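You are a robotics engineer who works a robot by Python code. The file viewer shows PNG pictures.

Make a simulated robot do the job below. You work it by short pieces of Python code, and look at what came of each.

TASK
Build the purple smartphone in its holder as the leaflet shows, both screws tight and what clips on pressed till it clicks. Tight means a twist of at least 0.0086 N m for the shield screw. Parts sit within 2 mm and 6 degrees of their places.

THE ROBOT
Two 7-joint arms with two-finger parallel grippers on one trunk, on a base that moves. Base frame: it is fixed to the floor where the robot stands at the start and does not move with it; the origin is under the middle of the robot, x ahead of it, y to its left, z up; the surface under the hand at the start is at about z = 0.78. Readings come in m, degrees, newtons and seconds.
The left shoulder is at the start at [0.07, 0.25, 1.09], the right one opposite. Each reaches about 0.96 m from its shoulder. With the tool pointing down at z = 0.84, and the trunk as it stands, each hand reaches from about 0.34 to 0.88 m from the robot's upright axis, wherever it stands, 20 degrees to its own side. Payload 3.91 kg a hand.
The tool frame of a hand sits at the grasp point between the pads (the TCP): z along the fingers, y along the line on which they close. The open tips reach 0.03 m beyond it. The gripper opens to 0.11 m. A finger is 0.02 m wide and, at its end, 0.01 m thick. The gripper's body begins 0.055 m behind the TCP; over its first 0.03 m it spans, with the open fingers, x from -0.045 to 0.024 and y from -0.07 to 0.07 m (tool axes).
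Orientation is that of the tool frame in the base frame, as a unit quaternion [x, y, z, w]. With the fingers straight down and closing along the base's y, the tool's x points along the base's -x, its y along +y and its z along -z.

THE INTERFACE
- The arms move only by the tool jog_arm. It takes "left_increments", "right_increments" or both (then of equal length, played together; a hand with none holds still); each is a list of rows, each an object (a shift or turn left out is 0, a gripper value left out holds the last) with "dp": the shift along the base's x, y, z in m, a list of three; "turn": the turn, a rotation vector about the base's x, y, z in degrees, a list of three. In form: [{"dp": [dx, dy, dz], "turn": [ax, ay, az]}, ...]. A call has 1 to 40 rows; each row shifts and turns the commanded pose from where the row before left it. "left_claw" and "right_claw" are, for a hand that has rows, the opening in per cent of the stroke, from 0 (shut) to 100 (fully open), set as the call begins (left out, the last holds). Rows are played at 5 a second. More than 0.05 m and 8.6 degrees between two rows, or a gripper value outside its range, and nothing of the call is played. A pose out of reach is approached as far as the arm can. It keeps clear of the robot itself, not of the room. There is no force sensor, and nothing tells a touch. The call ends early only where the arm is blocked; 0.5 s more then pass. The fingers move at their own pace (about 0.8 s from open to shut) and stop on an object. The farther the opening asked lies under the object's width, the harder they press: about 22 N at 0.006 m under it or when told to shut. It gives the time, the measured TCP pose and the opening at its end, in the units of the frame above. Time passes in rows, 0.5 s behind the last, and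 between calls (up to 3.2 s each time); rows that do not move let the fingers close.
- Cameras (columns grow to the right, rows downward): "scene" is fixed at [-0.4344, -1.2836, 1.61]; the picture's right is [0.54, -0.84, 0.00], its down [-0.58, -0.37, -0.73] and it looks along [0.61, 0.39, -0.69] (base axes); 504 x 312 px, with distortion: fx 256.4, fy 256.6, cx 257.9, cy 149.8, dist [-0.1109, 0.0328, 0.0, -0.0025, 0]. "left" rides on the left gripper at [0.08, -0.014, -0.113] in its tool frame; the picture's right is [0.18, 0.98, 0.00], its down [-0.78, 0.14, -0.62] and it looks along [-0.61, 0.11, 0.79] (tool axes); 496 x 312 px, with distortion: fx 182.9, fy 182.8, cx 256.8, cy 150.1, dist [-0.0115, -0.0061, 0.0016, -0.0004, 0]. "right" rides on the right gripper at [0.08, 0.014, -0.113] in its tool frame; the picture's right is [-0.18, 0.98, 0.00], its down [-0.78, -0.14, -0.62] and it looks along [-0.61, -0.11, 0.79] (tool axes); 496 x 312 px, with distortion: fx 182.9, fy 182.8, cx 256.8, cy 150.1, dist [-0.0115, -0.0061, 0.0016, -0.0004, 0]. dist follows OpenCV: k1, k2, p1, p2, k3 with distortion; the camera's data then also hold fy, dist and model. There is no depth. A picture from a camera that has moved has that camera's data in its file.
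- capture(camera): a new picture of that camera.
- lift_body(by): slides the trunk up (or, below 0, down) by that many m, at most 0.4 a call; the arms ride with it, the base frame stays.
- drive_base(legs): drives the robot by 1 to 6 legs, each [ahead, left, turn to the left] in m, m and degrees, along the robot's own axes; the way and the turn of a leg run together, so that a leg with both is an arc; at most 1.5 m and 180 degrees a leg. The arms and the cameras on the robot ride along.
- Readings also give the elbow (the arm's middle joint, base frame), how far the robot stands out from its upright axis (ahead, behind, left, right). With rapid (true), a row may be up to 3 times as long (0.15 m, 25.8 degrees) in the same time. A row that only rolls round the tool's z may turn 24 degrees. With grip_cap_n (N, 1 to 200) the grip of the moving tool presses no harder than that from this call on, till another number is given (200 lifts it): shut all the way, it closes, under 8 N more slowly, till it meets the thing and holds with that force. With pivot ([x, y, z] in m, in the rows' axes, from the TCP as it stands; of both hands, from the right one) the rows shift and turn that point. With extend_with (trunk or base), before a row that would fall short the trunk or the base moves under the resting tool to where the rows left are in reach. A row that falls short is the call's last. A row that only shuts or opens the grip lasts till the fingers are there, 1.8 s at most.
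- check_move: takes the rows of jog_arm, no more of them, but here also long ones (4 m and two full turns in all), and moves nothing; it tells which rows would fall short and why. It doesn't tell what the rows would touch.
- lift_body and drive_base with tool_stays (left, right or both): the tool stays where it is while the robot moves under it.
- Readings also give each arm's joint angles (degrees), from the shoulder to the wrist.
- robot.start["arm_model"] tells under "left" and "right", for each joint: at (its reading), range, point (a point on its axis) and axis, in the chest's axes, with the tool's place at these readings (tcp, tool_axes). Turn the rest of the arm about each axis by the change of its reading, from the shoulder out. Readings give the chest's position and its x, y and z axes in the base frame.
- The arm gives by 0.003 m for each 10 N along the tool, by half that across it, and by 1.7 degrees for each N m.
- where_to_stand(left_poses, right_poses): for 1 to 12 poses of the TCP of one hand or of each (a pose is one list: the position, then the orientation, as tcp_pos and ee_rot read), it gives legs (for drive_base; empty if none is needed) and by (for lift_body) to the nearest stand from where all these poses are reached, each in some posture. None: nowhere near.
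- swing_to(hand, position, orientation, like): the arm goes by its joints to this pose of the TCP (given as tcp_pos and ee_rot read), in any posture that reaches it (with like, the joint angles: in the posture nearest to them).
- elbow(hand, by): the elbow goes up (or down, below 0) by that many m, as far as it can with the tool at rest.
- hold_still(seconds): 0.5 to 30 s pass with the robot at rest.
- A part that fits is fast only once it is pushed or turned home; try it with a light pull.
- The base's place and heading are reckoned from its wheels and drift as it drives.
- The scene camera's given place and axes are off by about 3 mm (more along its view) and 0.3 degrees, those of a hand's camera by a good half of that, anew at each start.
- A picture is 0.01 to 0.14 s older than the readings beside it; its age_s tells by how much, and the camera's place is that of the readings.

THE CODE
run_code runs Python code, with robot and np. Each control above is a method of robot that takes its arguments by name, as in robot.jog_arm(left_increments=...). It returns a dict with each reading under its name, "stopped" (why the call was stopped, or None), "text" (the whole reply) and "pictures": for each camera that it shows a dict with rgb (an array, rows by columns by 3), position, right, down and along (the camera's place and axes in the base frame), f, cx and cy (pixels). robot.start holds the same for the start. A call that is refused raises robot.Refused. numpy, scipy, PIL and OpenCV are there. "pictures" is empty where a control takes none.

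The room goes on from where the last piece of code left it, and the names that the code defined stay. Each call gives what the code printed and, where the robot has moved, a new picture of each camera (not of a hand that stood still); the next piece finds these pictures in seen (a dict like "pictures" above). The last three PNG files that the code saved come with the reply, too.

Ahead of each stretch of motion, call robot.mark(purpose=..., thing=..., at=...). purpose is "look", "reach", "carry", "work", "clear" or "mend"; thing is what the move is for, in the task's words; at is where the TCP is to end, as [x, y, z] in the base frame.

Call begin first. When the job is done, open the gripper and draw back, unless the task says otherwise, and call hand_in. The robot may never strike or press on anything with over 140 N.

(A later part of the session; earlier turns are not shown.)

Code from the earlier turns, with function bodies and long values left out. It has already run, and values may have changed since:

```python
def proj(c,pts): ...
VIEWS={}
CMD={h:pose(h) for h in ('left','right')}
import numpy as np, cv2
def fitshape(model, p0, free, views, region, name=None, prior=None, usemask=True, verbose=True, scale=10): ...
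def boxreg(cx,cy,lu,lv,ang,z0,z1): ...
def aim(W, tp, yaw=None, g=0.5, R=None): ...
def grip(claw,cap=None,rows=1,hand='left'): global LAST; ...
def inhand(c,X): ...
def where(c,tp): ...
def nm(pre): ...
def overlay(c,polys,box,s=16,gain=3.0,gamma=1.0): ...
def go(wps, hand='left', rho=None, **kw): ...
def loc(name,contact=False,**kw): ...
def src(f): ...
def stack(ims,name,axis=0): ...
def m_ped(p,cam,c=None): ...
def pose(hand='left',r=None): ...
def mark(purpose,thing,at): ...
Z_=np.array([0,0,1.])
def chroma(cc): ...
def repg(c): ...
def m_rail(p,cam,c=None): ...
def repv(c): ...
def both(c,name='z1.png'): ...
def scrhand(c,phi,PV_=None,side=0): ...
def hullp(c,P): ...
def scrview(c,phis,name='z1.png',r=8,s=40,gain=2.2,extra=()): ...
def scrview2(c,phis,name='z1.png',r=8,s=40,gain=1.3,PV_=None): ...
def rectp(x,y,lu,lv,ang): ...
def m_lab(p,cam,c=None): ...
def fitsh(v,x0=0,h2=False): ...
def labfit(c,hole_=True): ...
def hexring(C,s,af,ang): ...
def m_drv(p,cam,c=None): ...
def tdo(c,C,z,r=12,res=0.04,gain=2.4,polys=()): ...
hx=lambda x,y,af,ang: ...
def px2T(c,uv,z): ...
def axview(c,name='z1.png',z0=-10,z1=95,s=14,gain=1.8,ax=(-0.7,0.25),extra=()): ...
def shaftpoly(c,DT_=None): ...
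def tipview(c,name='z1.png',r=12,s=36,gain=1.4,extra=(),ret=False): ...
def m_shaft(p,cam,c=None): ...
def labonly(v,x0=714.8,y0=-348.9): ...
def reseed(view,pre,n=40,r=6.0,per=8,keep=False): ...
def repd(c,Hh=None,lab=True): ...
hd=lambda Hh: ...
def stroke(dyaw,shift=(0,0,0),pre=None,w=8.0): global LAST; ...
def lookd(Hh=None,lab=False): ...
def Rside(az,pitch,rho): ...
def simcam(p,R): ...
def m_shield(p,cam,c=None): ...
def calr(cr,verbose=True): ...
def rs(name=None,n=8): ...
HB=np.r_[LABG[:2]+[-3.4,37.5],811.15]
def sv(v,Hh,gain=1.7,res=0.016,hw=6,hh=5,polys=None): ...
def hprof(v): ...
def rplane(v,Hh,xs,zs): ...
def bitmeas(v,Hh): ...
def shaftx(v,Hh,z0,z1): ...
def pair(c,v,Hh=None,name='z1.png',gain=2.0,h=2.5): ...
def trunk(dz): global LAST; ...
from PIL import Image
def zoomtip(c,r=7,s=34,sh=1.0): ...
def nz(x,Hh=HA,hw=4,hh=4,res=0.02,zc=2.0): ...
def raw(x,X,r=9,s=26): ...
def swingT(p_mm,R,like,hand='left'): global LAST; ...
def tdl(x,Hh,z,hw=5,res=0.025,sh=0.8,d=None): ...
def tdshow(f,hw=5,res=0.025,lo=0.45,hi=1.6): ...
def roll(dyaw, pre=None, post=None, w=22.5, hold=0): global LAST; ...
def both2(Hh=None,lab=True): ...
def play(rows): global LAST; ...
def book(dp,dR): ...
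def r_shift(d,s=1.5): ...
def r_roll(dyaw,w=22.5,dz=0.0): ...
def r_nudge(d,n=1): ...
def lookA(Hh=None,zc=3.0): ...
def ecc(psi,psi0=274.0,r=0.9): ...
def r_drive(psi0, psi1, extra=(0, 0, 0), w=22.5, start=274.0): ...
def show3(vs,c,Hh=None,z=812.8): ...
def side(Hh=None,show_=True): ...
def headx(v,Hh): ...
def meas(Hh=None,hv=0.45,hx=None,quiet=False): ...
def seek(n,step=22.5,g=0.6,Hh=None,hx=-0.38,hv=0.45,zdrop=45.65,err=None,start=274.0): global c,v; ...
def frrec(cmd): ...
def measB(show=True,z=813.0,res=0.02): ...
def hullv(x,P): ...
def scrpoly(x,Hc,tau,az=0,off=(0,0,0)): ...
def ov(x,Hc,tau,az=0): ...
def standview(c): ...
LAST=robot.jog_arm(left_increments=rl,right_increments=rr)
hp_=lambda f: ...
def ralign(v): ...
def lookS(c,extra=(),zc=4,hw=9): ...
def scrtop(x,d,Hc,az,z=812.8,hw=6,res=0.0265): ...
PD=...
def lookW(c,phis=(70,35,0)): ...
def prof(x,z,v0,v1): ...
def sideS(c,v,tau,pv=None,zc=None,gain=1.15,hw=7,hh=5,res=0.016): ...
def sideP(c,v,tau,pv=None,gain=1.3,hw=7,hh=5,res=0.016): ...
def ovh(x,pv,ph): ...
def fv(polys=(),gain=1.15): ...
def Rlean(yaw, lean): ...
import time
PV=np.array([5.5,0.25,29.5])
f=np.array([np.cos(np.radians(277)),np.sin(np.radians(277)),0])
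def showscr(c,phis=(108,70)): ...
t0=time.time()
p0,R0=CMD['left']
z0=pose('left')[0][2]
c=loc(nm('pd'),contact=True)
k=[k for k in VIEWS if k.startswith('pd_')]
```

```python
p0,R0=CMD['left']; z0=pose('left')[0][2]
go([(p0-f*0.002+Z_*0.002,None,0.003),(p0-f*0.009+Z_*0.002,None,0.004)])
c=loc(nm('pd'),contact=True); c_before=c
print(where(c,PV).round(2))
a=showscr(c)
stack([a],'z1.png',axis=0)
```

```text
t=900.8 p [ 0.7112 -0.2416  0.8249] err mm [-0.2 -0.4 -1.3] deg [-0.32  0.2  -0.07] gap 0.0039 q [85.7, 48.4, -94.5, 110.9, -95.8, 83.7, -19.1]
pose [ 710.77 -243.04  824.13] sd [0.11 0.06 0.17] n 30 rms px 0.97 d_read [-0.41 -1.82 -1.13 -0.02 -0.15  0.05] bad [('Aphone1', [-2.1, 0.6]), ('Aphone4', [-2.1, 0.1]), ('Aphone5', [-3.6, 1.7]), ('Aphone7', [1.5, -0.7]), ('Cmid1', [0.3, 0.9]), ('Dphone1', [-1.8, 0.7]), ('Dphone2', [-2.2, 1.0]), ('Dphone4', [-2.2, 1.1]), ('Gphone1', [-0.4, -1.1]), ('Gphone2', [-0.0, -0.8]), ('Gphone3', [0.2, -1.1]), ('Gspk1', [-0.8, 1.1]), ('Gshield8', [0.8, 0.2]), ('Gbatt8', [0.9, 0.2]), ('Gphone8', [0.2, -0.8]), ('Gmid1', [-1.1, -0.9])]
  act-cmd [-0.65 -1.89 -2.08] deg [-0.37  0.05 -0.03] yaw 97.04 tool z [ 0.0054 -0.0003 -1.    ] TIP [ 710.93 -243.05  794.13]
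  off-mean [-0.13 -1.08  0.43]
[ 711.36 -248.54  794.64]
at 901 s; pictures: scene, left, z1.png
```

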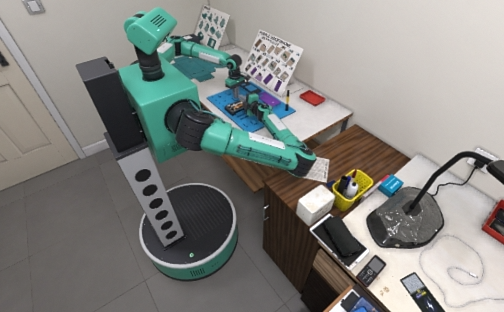

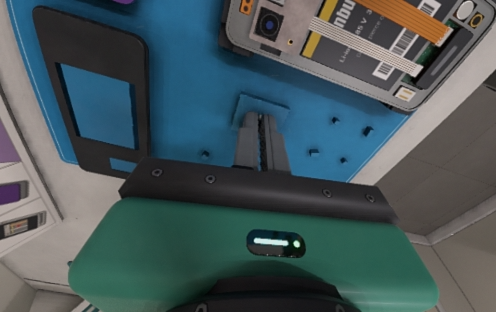

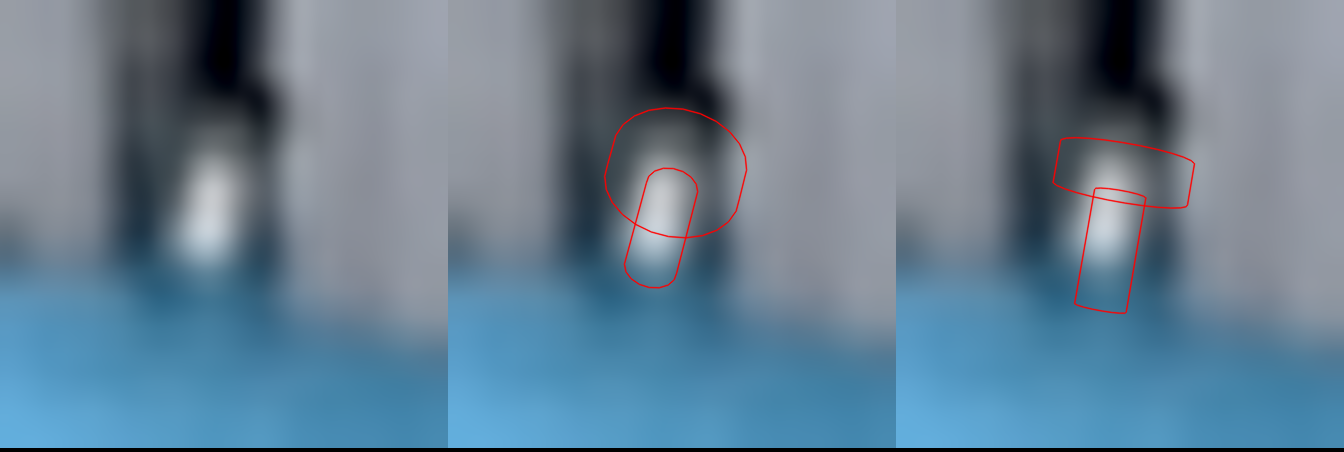

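```python
grip(11,200)
c=loc(nm('pd'),contact=True)
print(where(c,PV).round(2))
uv=proj(c,where(c,PV+[1,0,0])*1e-3).round().astype(int).ravel(); r=12; box=(uv[0]-r,uv[1]-r,uv[0]+r,uv[1]+r)
stack([overlay(c,[],box,s=28,gain=2.0,gamma=0.8)],'z1.png',axis=0)
```

```text
t=901.4 gap 0.0121 None
pose [ 710.81 -241.61  824.08] sd [0.13 0.07 0.17] n 28 rms px 0.99 d_read [-0.4  -1.32 -1.29  0.01 -0.2   0.06] bad [('Aphone1', [-2.2, 0.9]), ('Aphone4', [-2.0, 0.1]), ('Aphone5', [-3.6, 1.6]), ('Aphone6', [0.8, -0.1]), ('Cmid1', [0.3, 1.1]), ('Dphone1', [-1.8, 0.7]), ('Dphone2', [-2.1, 0.9]), ('Dphone4', [-2.1, 1.0]), ('Dphone5', [0.9, -0.5]), ('Gphone1', [-0.3, -1.1]), ('Gphone2', [-0.2, -1.0]), ('Gphone3', [0.1, -1.2]), ('Gphone5', [0.7, -0.7]), ('Gspk1', [-0.8, 1.1]), ('Gshield8', [0.8, 0.3]), ('Gbatt8', [0.9, 0.1]), ('Gmid1', [-1.1, -0.8])]
  act-cmd [ 0.04  1.43 -0.05] deg [-0.    0.12  0.03] yaw 97.07 tool z [ 0.0033 -0.0004 -1.    ] TIP [ 710.91 -241.62  794.08]
  off-mean [-0.09  0.34  0.38]
[ 711.33 -247.11  794.59]
at 901 s; pictures: scene, left, z1.png
```

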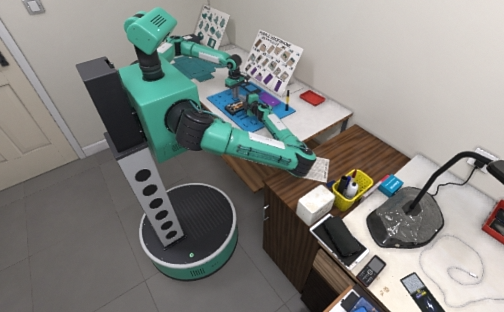

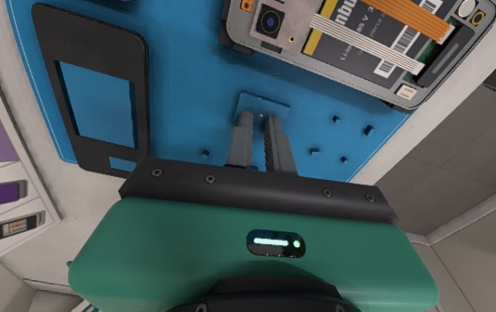

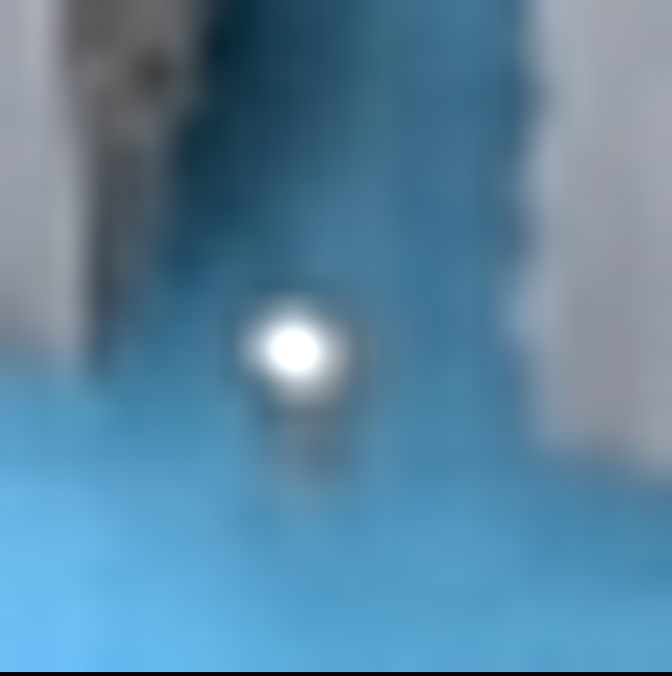

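```python
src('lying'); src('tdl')
ZP=792.95
def chroma(c,X,z,hw=6,res=0.03):
    us=np.arange(X[0]-hw,X[0]+hw,res); vv=np.arange(X[1]+hw,X[1]-hw,-res); U,Vv=np.meshgrid(us,vv)
    uv=proj(c,np.c_[U.ravel(),Vv.ravel(),np.full(U.size,z)]*1e-3).reshape(*U.shape,2).astype(np.float32)
    im=cv2.remap(c['f32'],uv[...,0],uv[...,1],cv2.INTER_CUBIC)
    g=im[...,0]/(im[...,2]+1e-3); return im,g
def chromashow(c,X,z,polys=(),hw=6,res=0.025):
    im,g=chroma(c,X,z,hw,res); lo,hi=np.percentile(g,[5,99.8]); a=np.clip(im*2.0,0,255).astype(np.uint8).copy(); b=np.repeat((np.clip((g-lo)/(hi-lo),0,1)*255).astype(np.uint8)[...,None],3,2).copy(); b2=b.copy()
    o=c['position']*1e3
    for P,col in polys:
        t=(z-o[2])/(P[:,2]-o[2]); Q=o+(P-o)*t[:,None]-np.r_[X[:2],0]; qq=np.c_[(Q[:,0]+hw)/res,(hw-Q[:,1])/res]; cv2.polylines(b2,[np.round(qq).astype(np.int32)],True,col,1,cv2.LINE_AA)
    return np.hstack([a,b,b2])
c=loc(nm('pd'),contact=True,n=16)
X=np.array([711.0,-248.0,ZP+2.2])
stack([chromashow(c,X,ZP+2.2,scrpoly(c,X,70,285))],'z1.png',axis=0)
```

```text
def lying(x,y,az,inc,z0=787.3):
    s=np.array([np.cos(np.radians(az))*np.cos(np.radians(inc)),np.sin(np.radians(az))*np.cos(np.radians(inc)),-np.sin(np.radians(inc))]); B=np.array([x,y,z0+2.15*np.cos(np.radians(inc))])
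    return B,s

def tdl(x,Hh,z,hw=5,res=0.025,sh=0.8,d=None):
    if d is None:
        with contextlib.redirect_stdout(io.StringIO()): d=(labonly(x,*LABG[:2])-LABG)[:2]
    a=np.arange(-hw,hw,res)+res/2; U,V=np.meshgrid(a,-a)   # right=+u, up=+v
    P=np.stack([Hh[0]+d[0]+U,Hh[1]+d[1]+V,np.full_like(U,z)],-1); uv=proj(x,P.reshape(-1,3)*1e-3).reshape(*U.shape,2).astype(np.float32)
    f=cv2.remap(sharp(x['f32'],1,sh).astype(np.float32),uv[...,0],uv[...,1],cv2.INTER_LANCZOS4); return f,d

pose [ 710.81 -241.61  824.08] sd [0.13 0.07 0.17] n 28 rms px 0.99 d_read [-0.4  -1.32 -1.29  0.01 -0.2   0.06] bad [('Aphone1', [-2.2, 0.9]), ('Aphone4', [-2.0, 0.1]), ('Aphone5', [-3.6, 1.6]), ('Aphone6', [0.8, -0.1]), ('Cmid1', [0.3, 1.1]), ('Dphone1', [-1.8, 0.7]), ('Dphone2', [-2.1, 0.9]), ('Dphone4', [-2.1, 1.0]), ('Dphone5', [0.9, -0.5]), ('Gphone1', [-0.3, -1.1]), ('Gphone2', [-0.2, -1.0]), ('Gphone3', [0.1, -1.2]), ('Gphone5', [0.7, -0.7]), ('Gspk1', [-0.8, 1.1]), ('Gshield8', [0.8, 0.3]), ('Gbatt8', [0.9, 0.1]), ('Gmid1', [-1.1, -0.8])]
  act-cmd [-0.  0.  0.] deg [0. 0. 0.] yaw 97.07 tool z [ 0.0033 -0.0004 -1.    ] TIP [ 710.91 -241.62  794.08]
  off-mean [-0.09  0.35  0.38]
at 901 s; pictures: z1.png
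```

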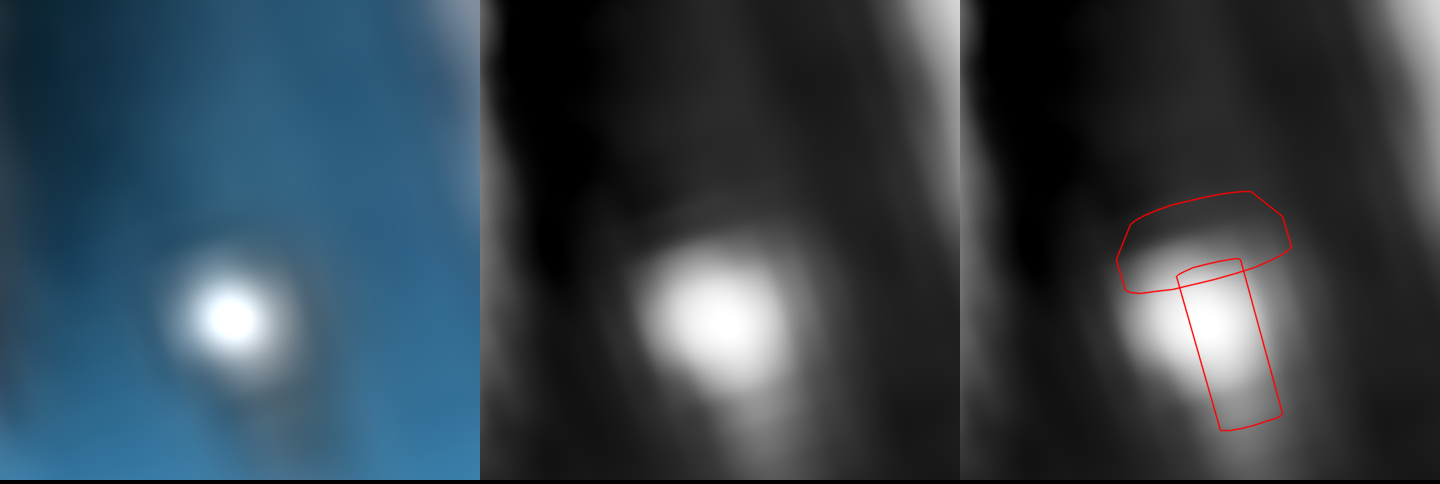

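```python
X=np.array([711.0,-250.0,ZP+2.2])
a=chromashow(c,X-[0,1.5,0],ZP+2.2,scrpoly(c,X,70,288),hw=7,res=0.03)
im,g=chroma(c,X-[0,1.5,0],ZP+2.2,7,0.03)
g2=np.log(g); lo,hi=np.percentile(g2,[10,93]); b=np.repeat((np.clip((g2-lo)/(hi-lo),0,1)*255).astype(np.uint8)[...,None],3,2)
r_=im[...,0]; lo,hi=np.percentile(r_,[5,90]); b2=np.repeat((np.clip((r_-lo)/(hi-lo),0,1)*255).astype(np.uint8)[...,None],3,2)
r_=im[...,2]; lo,hi=np.percentile(r_,[5,90]); b3=np.repeat((np.clip((r_-lo)/(hi-lo),0,1)*255).astype(np.uint8)[...,None],3,2)
stack([a,np.hstack([b,b2,b3])],'z1.png',axis=0)
```

```text
at 901 s; pictures: z1.png
```

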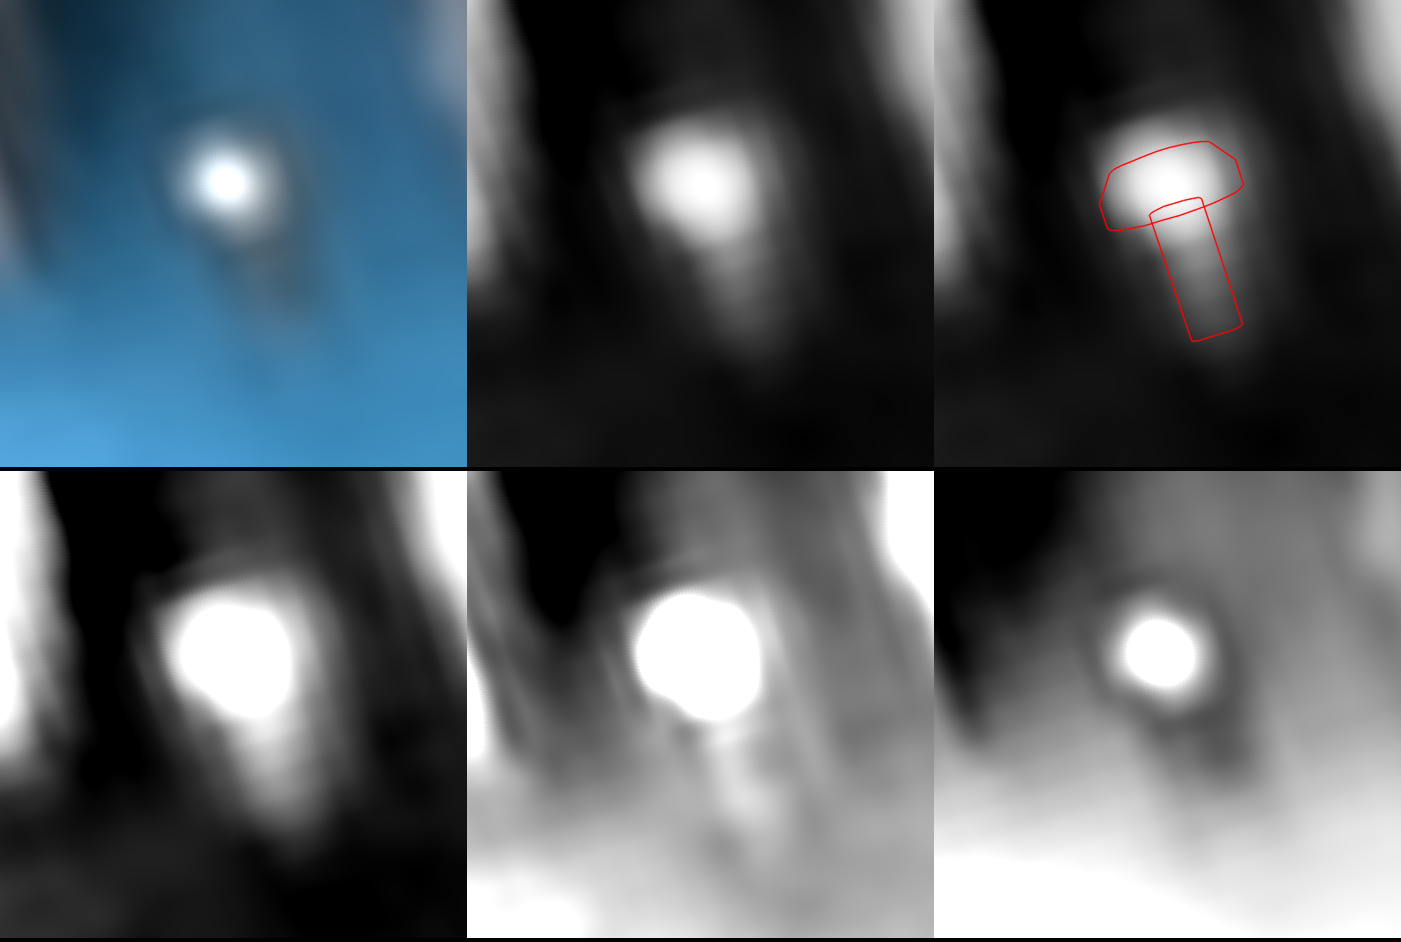

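```python
SB=np.array([711.0,-250.0,ZP+2.15]); YB=112.0; PH_=np.array([-8.5,0.25,29.8])
p0,R0=CMD['left']; h0=p0*1e3+R0@PH_
wps=[(p0+[0,0,0.009],R0,0.005)]
for s_ in np.linspace(0,1,9)[1:]:
    R_=Rlean(97+(YB-97)*s_,58*s_); h=(h0+[0,0,9])*(1-s_)+(SB+[0,0,8])*s_+[0,0,5*np.sin(np.pi*s_)]
    wps.append(((h-R_@PH_)*1e-3,R_,0.04))
x=go(wps,check=True,wmax=8.0)
print([w[0].round(3) for w in wps])
```

```text
10 every row is in reach
[array([ 0.711, -0.242,  0.833]), array([ 0.711, -0.24 ,  0.836]), array([ 0.71 , -0.238,  0.838]), array([ 0.71 , -0.236,  0.839]), array([ 0.709, -0.235,  0.838]), array([ 0.708, -0.233,  0.837]), array([ 0.706, -0.232,  0.834]), array([ 0.705, -0.231,  0.83 ]), array([ 0.703, -0.231,  0.826])]
at 901 s; pictures: scene
```

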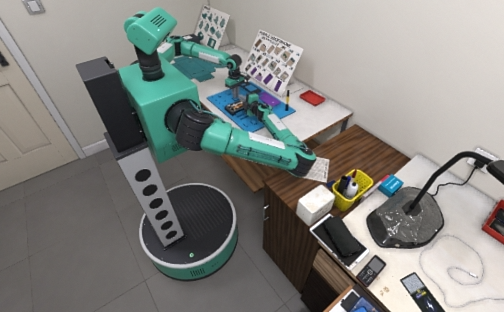

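```python
mark('reach','screw B',wps[-1][0]-[0,0,0.008])
go(wps,wmax=8.0,rho=None)
print(LAST['left_elbow'] if 'left_elbow' in LAST else [k for k in LAST if 'elbow' in k])
c=loc(nm('lp'),n=10)
print('PH',where(c,PH_).round(2),'by reading',(pose('left')[0]*1e3+pose('left')[1]@PH_).round(2))
stack([chromashow(c,SB-[0,1.5,0],SB[2],scrpoly(c,SB,70,292),hw=7,res=0.03)],'z1.png',axis=0)
```

```text
t=904.5 p [ 0.702  -0.2307  0.825 ] err mm [-1.5 -0.  -1.1] deg [ 0.05 -0.3  -0.1 ] gap 0.0121 q [60.4, 71.2, -80.2, 116.1, -65.7, 27.6, -49.6]
[0.4123, 0.0211, 1.0115]
pose [ 702.77 -231.08  824.59] sd [0.16 0.13 0.16] n 61 rms px 0.44 d_read [-0.13 -0.66 -0.93  0.01 -0.26  0.02] bad [('Bphone1', [1.0, -0.4]), ('Cphone2', [-0.2, 0.7]), ('Cmid1', [-0.4, 1.1]), ('Cshield1', [1.0, -0.4]), ('Eshped2', [0.8, 0.4]), ('Gphone1', [-0.7, 0.4]), ('Gshield6', [0.2, -0.8]), ('Gphone7', [-0.4, 0.8]), ('Gphone8', [-0.8, 0.8]), ('Gfped1', [-0.5, -0.7]), ('Gfped2', [0.3, -0.7]), ('Gshped1', [0.7, -0.2])]
  act-cmd [-0.68 -0.43 -1.51] deg [ 0.06 -0.48 -0.15] yaw 111.09 tool z [ 0.32   -0.7866 -0.528 ] TIP [ 712.37 -254.68  808.75]
  off-mean [-0.77 -0.08 -1.13]
PH [ 710.46 -250.43  801.64] by reading [ 709.61 -250.    802.02]
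at 905 s; pictures: scene, left, z1.png
```

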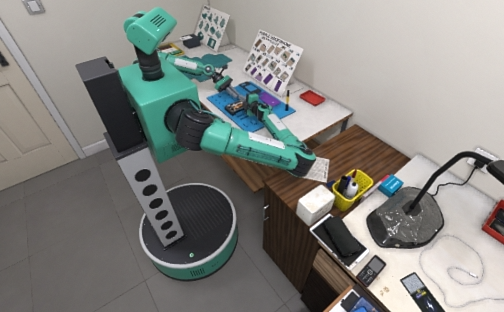

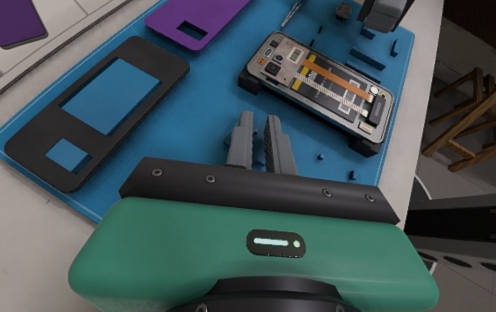

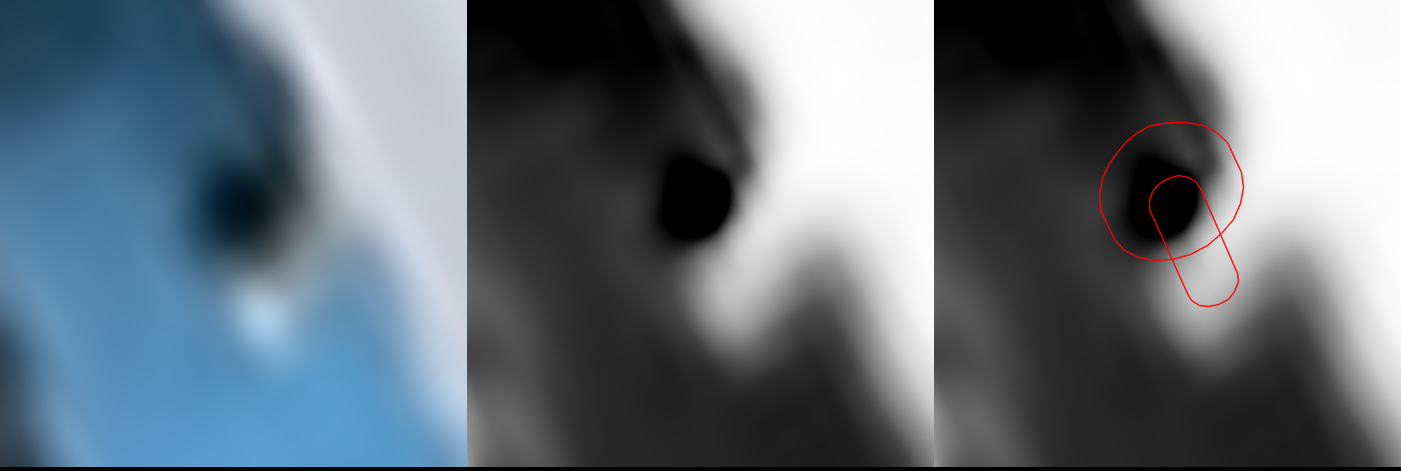

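```python
SB=np.array([710.95,-250.6,ZP+2.2]); print('in hand',inhand(c,SB).round(2))
p0,R0=CMD['left']; e=SB+[0,0,1.2]-where(c,PH_); print(e)
go([(p0+e*1e-3*np.array([1,1,0.6]),None,0.003),(p0+e*1e-3,None,0.002)],quiet=True)
c=loc(nm('lp'),n=10)
print('PH',where(c,PH_).round(2),'by reading',(pose('left')[0]*1e3+pose('left')[1]@PH_).round(2))
def fingpoly(c,gap):
    return [(np.array([where(c,[-10.7,y,31.2]),where(c,[9.25,y,31.2]),where(c,[9.25,y,15]),where(c,[-10.7,y,15])]),(0,255,0)) for y in (0.25+gap/2,0.25-gap/2)]
stack([chromashow(c,SB-[0,1.5,0],SB[2],scrpoly(c,SB,70,292)+fingpoly(c,12.1),hw=9,res=0.035)],'z1.png',axis=0)
```

```text
in hand [-13.83  -0.09  33.52]
[ 0.49385089 -0.17434064 -5.28749493]
pose [ 703.52 -231.17  820.4 ] sd [0.15 0.12 0.15] n 64 rms px 0.43 d_read [-0.37 -0.44 -0.69 -0.01 -0.34  0.09] bad [('scrD', [-0.7, -0.7]), ('Aphone7', [0.7, -0.2]), ('Bphone1', [1.2, -0.4]), ('Cphone2', [-0.0, 0.8]), ('Cmid1', [-0.3, 1.0]), ('Cshield1', [1.1, -0.3]), ('Cshield2', [0.2, 0.7]), ('Dfped2', [-0.9, 0.4]), ('Ephone1', [-0.6, 0.7]), ('Eshield3', [0.0, 0.7]), ('Gphone1', [-0.7, 0.5]), ('Gphone2', [-0.3, 0.7]), ('Gshield6', [0.2, -0.7]), ('Gphone8', [-0.8, 0.8])]
  act-cmd [0.26 0.08 1.09] deg [-0.03 -0.07  0.09] yaw 111.10 tool z [ 0.3218 -0.7864 -0.5272] TIP [ 713.17 -254.77  804.58]
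  off-mean [-0.44  0.04  0.23]
PH [ 711.26 -250.52  797.46] by reading [ 711.28 -249.64  798.72]
at 905 s; pictures: scene, left, z1.png
```

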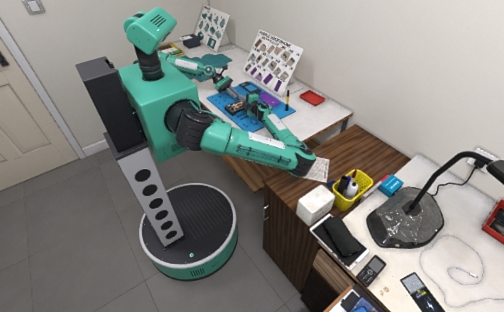

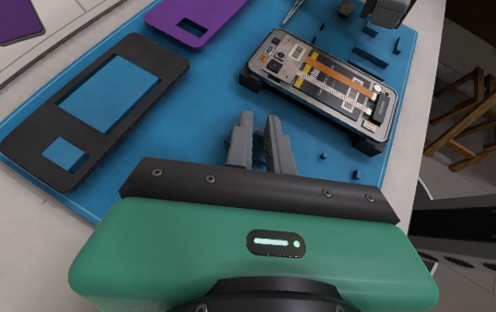

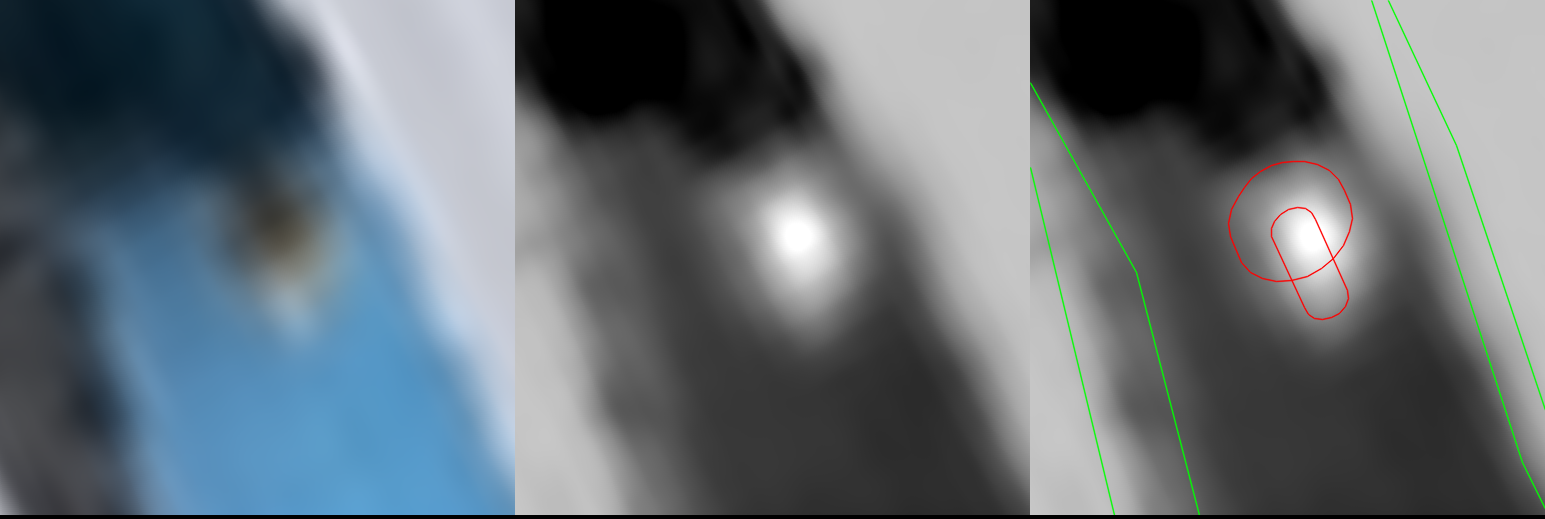

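```python
SB=np.array([711.1,-250.85,ZP+2.2])
p0,R0=CMD['left']; e=SB+[0,0,-0.4]-where(c,PH_); print(e)
go([(p0+e*1e-3,None,0.0015)],quiet=True)
c=loc(nm('lp'),n=10,contact=True)
print('PH',where(c,PH_).round(2),'by reading',(pose('left')[0]*1e3+pose('left')[1]@PH_).round(2),'screw in hand',inhand(c,SB).round(2))
stack([chromashow(c,SB-[0,1.5,0],SB[2],scrpoly(c,SB,70,292)+fingpoly(c,12.1),hw=9,res=0.035)],'z1.png',axis=0)
```

```text
[-0.16090977 -0.32696547 -2.71055101]
pose [ 703.57 -231.8   818.53] sd [0.15 0.12 0.15] n 63 rms px 0.45 d_read [-0.06 -1.78 -1.04  0.02 -0.27 -0.02] bad [('Aphone4', [-1.2, 0.6]), ('Aphone7', [0.7, -0.3]), ('Bshped1', [0.4, 0.8]), ('Cphone2', [-0.0, 0.8]), ('Cmid1', [-0.2, 1.1]), ('Cshield1', [1.2, -0.2]), ('Dfped2', [-0.7, 0.0]), ('Ephone1', [-0.7, 0.5]), ('Eshped2', [0.7, 0.4]), ('Gshield1', [-0.2, 1.1]), ('Gshield6', [0.2, -0.7]), ('Gphone7', [-0.5, 0.8]), ('Gphone8', [-0.8, 0.8]), ('Gfped1', [-0.2, -0.8])]
  act-cmd [ 0.22 -0.3   0.84] deg [-0.03 -0.07 -0.08] yaw 110.92 tool z [ 0.3214 -0.7871 -0.5264] TIP [ 713.21 -255.42  802.73]
  off-mean [-0.22 -0.28  1.07]
PH [ 711.32 -251.17  795.61] by reading [ 710.89 -249.91  796.25] screw in hand [-9.09  0.34 29.72]
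at 906 s; pictures: scene, z1.png
```

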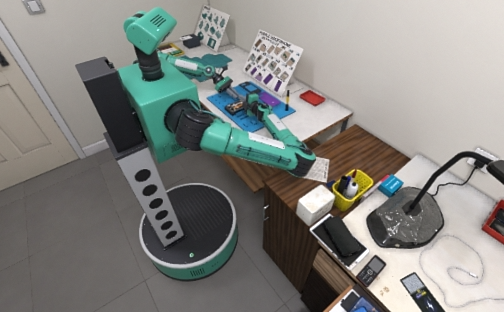

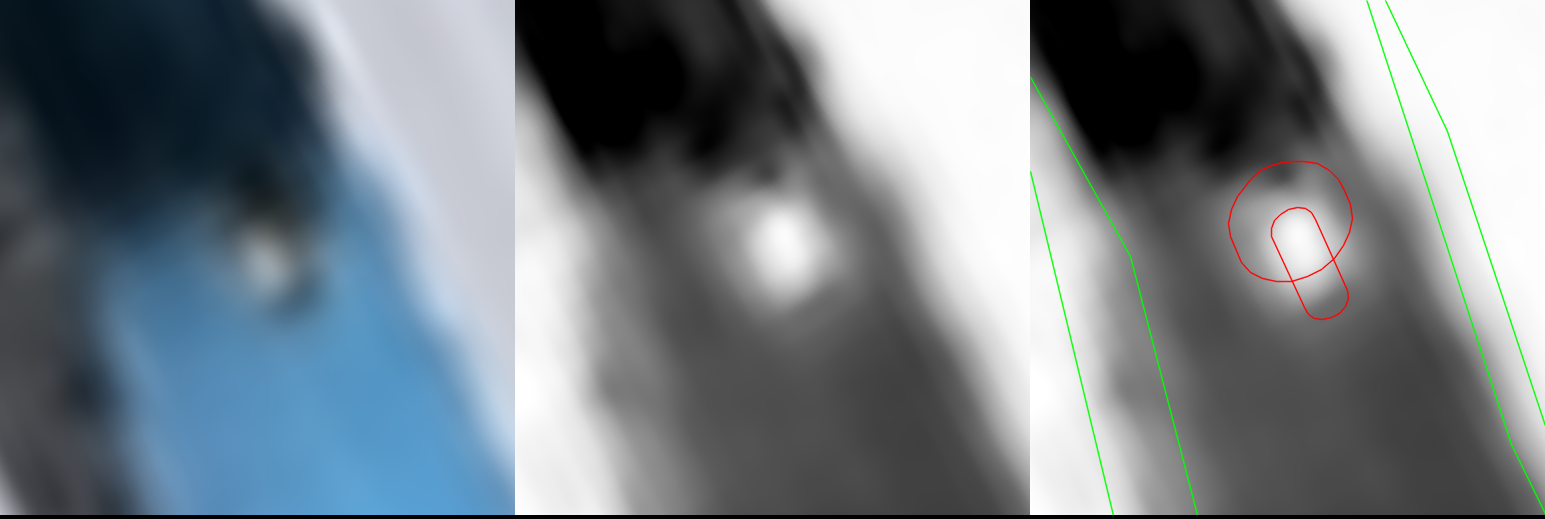

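```python
grip(2.6,200,rows=2)
c=loc(nm('lp'),n=10,contact=True)
print('PH',where(c,PH_).round(2),'screw in hand',inhand(c,SB).round(2))
stack([chromashow(c,SB-[0,1.5,0],SB[2],scrpoly(c,SB,70,292)+fingpoly(c,3.9),hw=9,res=0.035)],'z1.png',axis=0)
```

```text
t=906.9 gap 0.0036 None
pose [ 703.51 -232.39  818.46] sd [0.16 0.12 0.15] n 60 rms px 0.44 d_read [-0.25 -1.63 -1.82  0.   -0.32  0.17] bad [('Bphone1', [1.2, -0.4]), ('Bfped1', [-0.5, -0.8]), ('Cphone2', [0.0, 0.8]), ('Cmid1', [-0.3, 1.1]), ('Dfped2', [-1.0, 0.1]), ('Eshield3', [0.2, 0.8]), ('Gphone2', [-0.3, 0.7]), ('Gphone7', [-0.3, 0.8]), ('Gphone8', [-0.2, 1.0]), ('Gfped2', [0.2, -0.9])]
  act-cmd [-0.07 -0.58 -0.06] deg [0.01 0.32 0.01] yaw 111.42 tool z [ 0.3186 -0.787  -0.5284] TIP [ 713.06 -256.    802.61]
  off-mean [-0.29 -0.87  1.01]
PH [ 711.13 -251.75  795.5 ] screw in hand [-9.25 -0.06 29.27]
at 907 s; pictures: scene, left, z1.png
```

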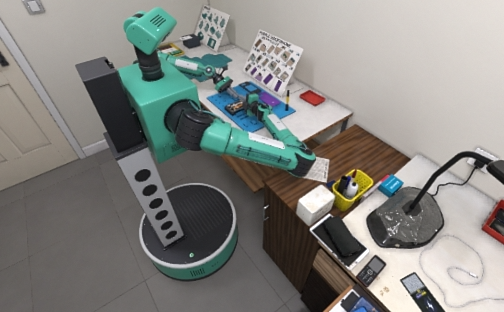

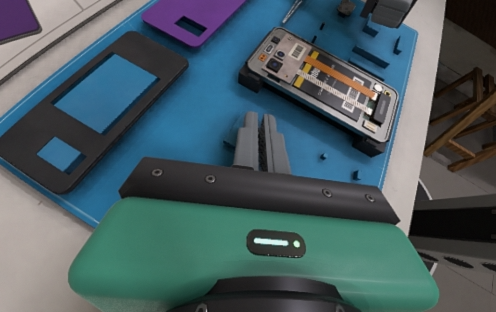

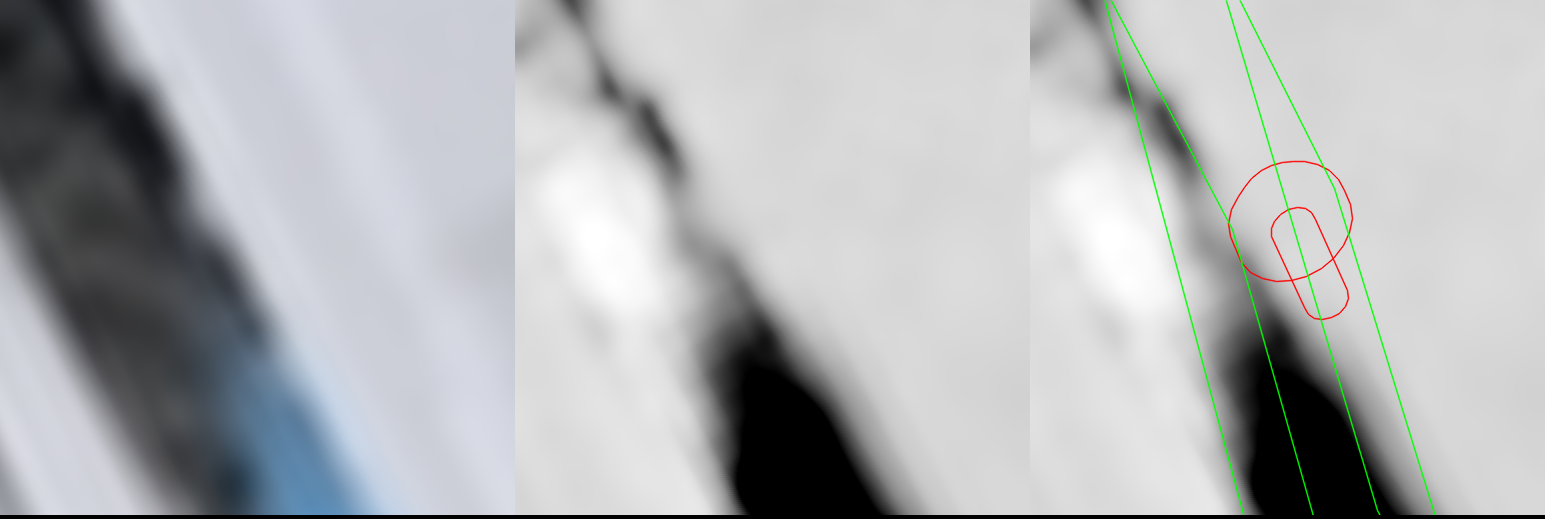

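```python
PH_=np.array([-9.0,0.25,29.3])
p0,R0=CMD['left']; h0=p0*1e3+R0@PH_
wps=[(p0+[0,0,0.003],R0,0.003),(p0+[0,0,0.018],R0,0.008)]
h1=h0+[0,0,18]; h2=np.array([712.0,-318.0,832.0])
for s_ in np.linspace(0,1,10)[1:]:
    R_=Rlean(111.3+(96-111.3)*s_,58*(1-s_)); h=h1+(h2-h1)*np.array([s_**1.5,s_**1.5,min(1,s_*2)])
    wps.append(((h-R_@PH_)*1e-3,R_,0.04))
mark('carry','screw B',aim(HB+[0,0,2],PH_,6)[0])
go(wps,wmax=8.0,rho=None)
c=loc(nm('s'),n=6)
print('PH',where(c,PH_).round(2))
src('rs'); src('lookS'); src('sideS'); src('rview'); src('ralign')
```

```text
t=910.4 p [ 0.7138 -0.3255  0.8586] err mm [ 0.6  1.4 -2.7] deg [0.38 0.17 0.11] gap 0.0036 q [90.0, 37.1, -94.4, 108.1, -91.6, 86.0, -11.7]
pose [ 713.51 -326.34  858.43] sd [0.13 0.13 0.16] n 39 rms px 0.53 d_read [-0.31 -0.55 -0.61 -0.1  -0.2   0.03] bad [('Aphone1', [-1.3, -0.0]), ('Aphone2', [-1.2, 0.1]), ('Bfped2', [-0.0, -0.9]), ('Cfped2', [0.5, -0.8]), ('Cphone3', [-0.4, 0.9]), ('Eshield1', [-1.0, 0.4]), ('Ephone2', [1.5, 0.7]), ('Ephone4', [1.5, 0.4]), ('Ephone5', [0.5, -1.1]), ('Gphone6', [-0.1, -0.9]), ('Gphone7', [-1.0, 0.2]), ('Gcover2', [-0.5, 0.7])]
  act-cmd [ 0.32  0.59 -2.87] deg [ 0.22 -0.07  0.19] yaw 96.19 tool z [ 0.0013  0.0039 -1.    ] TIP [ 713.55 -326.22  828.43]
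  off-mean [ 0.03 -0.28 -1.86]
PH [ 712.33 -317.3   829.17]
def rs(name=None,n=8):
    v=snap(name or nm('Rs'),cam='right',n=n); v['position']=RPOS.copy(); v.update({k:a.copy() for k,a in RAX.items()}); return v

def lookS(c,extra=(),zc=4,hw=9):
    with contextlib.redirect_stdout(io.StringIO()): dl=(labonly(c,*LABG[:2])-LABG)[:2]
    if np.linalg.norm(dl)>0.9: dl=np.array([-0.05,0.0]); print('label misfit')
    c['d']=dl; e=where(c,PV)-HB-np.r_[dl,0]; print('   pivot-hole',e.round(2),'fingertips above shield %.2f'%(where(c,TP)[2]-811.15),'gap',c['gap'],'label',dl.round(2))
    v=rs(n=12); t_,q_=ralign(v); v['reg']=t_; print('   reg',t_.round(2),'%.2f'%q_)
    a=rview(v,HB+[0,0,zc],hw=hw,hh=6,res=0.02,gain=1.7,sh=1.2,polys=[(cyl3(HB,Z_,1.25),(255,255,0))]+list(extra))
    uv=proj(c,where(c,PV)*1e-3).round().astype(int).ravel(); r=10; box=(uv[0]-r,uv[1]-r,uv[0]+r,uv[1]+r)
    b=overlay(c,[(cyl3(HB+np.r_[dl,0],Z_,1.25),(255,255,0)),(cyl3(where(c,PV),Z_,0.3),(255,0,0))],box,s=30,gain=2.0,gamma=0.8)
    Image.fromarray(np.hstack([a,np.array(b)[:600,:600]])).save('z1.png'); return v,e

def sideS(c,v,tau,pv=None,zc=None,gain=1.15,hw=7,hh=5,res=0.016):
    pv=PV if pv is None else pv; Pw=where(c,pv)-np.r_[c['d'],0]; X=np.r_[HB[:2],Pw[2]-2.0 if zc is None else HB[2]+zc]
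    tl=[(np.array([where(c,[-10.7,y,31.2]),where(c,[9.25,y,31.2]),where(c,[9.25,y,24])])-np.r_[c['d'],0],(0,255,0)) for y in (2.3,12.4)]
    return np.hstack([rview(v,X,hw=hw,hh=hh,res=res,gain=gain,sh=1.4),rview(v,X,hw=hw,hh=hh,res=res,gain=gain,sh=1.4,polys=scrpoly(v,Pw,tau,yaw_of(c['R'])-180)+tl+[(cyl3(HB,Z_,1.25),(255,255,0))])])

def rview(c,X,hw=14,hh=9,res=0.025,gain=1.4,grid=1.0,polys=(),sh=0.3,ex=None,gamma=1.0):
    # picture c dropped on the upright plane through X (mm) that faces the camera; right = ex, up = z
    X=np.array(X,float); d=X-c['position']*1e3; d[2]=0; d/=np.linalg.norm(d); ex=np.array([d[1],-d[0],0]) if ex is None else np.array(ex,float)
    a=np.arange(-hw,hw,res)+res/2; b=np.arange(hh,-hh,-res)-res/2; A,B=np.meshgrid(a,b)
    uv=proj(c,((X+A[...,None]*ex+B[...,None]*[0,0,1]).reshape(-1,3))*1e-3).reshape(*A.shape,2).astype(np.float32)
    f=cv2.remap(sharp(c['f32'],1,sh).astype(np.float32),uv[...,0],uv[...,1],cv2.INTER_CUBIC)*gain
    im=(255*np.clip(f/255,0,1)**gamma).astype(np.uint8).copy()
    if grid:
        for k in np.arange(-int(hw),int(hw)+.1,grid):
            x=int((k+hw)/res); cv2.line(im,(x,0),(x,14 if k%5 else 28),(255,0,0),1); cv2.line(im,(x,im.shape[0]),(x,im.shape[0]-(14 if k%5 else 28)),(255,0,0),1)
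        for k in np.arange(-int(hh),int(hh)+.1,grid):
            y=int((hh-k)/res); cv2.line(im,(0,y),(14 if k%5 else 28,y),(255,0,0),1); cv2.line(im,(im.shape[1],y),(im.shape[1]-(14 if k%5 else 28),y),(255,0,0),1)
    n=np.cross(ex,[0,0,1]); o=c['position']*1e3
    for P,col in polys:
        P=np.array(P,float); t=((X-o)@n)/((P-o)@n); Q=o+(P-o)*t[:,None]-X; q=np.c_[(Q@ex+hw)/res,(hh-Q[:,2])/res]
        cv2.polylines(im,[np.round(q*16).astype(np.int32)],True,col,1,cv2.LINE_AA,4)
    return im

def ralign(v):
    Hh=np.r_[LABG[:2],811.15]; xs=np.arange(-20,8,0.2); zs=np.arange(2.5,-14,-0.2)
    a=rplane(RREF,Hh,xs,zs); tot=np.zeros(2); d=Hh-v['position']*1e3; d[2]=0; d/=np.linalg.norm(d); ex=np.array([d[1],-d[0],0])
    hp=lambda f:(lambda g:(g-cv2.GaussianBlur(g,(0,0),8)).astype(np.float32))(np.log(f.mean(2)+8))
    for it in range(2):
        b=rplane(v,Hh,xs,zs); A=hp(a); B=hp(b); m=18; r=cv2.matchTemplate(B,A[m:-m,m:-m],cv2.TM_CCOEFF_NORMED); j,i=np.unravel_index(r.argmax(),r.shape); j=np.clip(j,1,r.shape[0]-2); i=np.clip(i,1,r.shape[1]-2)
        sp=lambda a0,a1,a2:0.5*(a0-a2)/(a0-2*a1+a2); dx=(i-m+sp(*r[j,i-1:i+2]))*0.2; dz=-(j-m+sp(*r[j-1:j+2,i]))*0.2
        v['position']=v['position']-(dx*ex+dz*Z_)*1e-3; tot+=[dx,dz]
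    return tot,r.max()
at 910 s; pictures: scene, left
```

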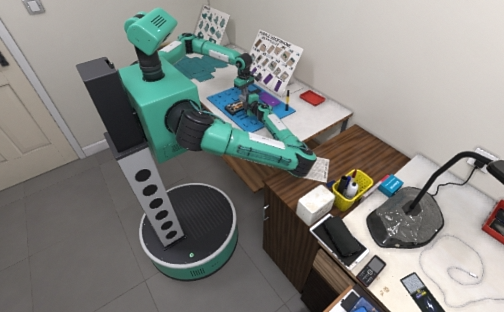

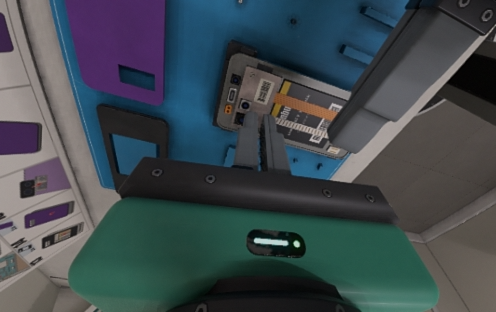

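```python
v=rs(n=12); t_,q_=ralign(v); print(t_,q_)
PV=PH_.copy()
stack([sideP(c,v,12,hw=9,hh=7,res=0.02)],'z1.png',axis=0)
Image.fromarray(np.clip(v['f32']*1.3,0,255).astype(np.uint8)).resize((1488,936),Image.BICUBIC).save('z2.png')
```

```text
[ 0.05317502 -0.05085884] 0.99515307
at 910 s; pictures: z1.png, z2.png
```

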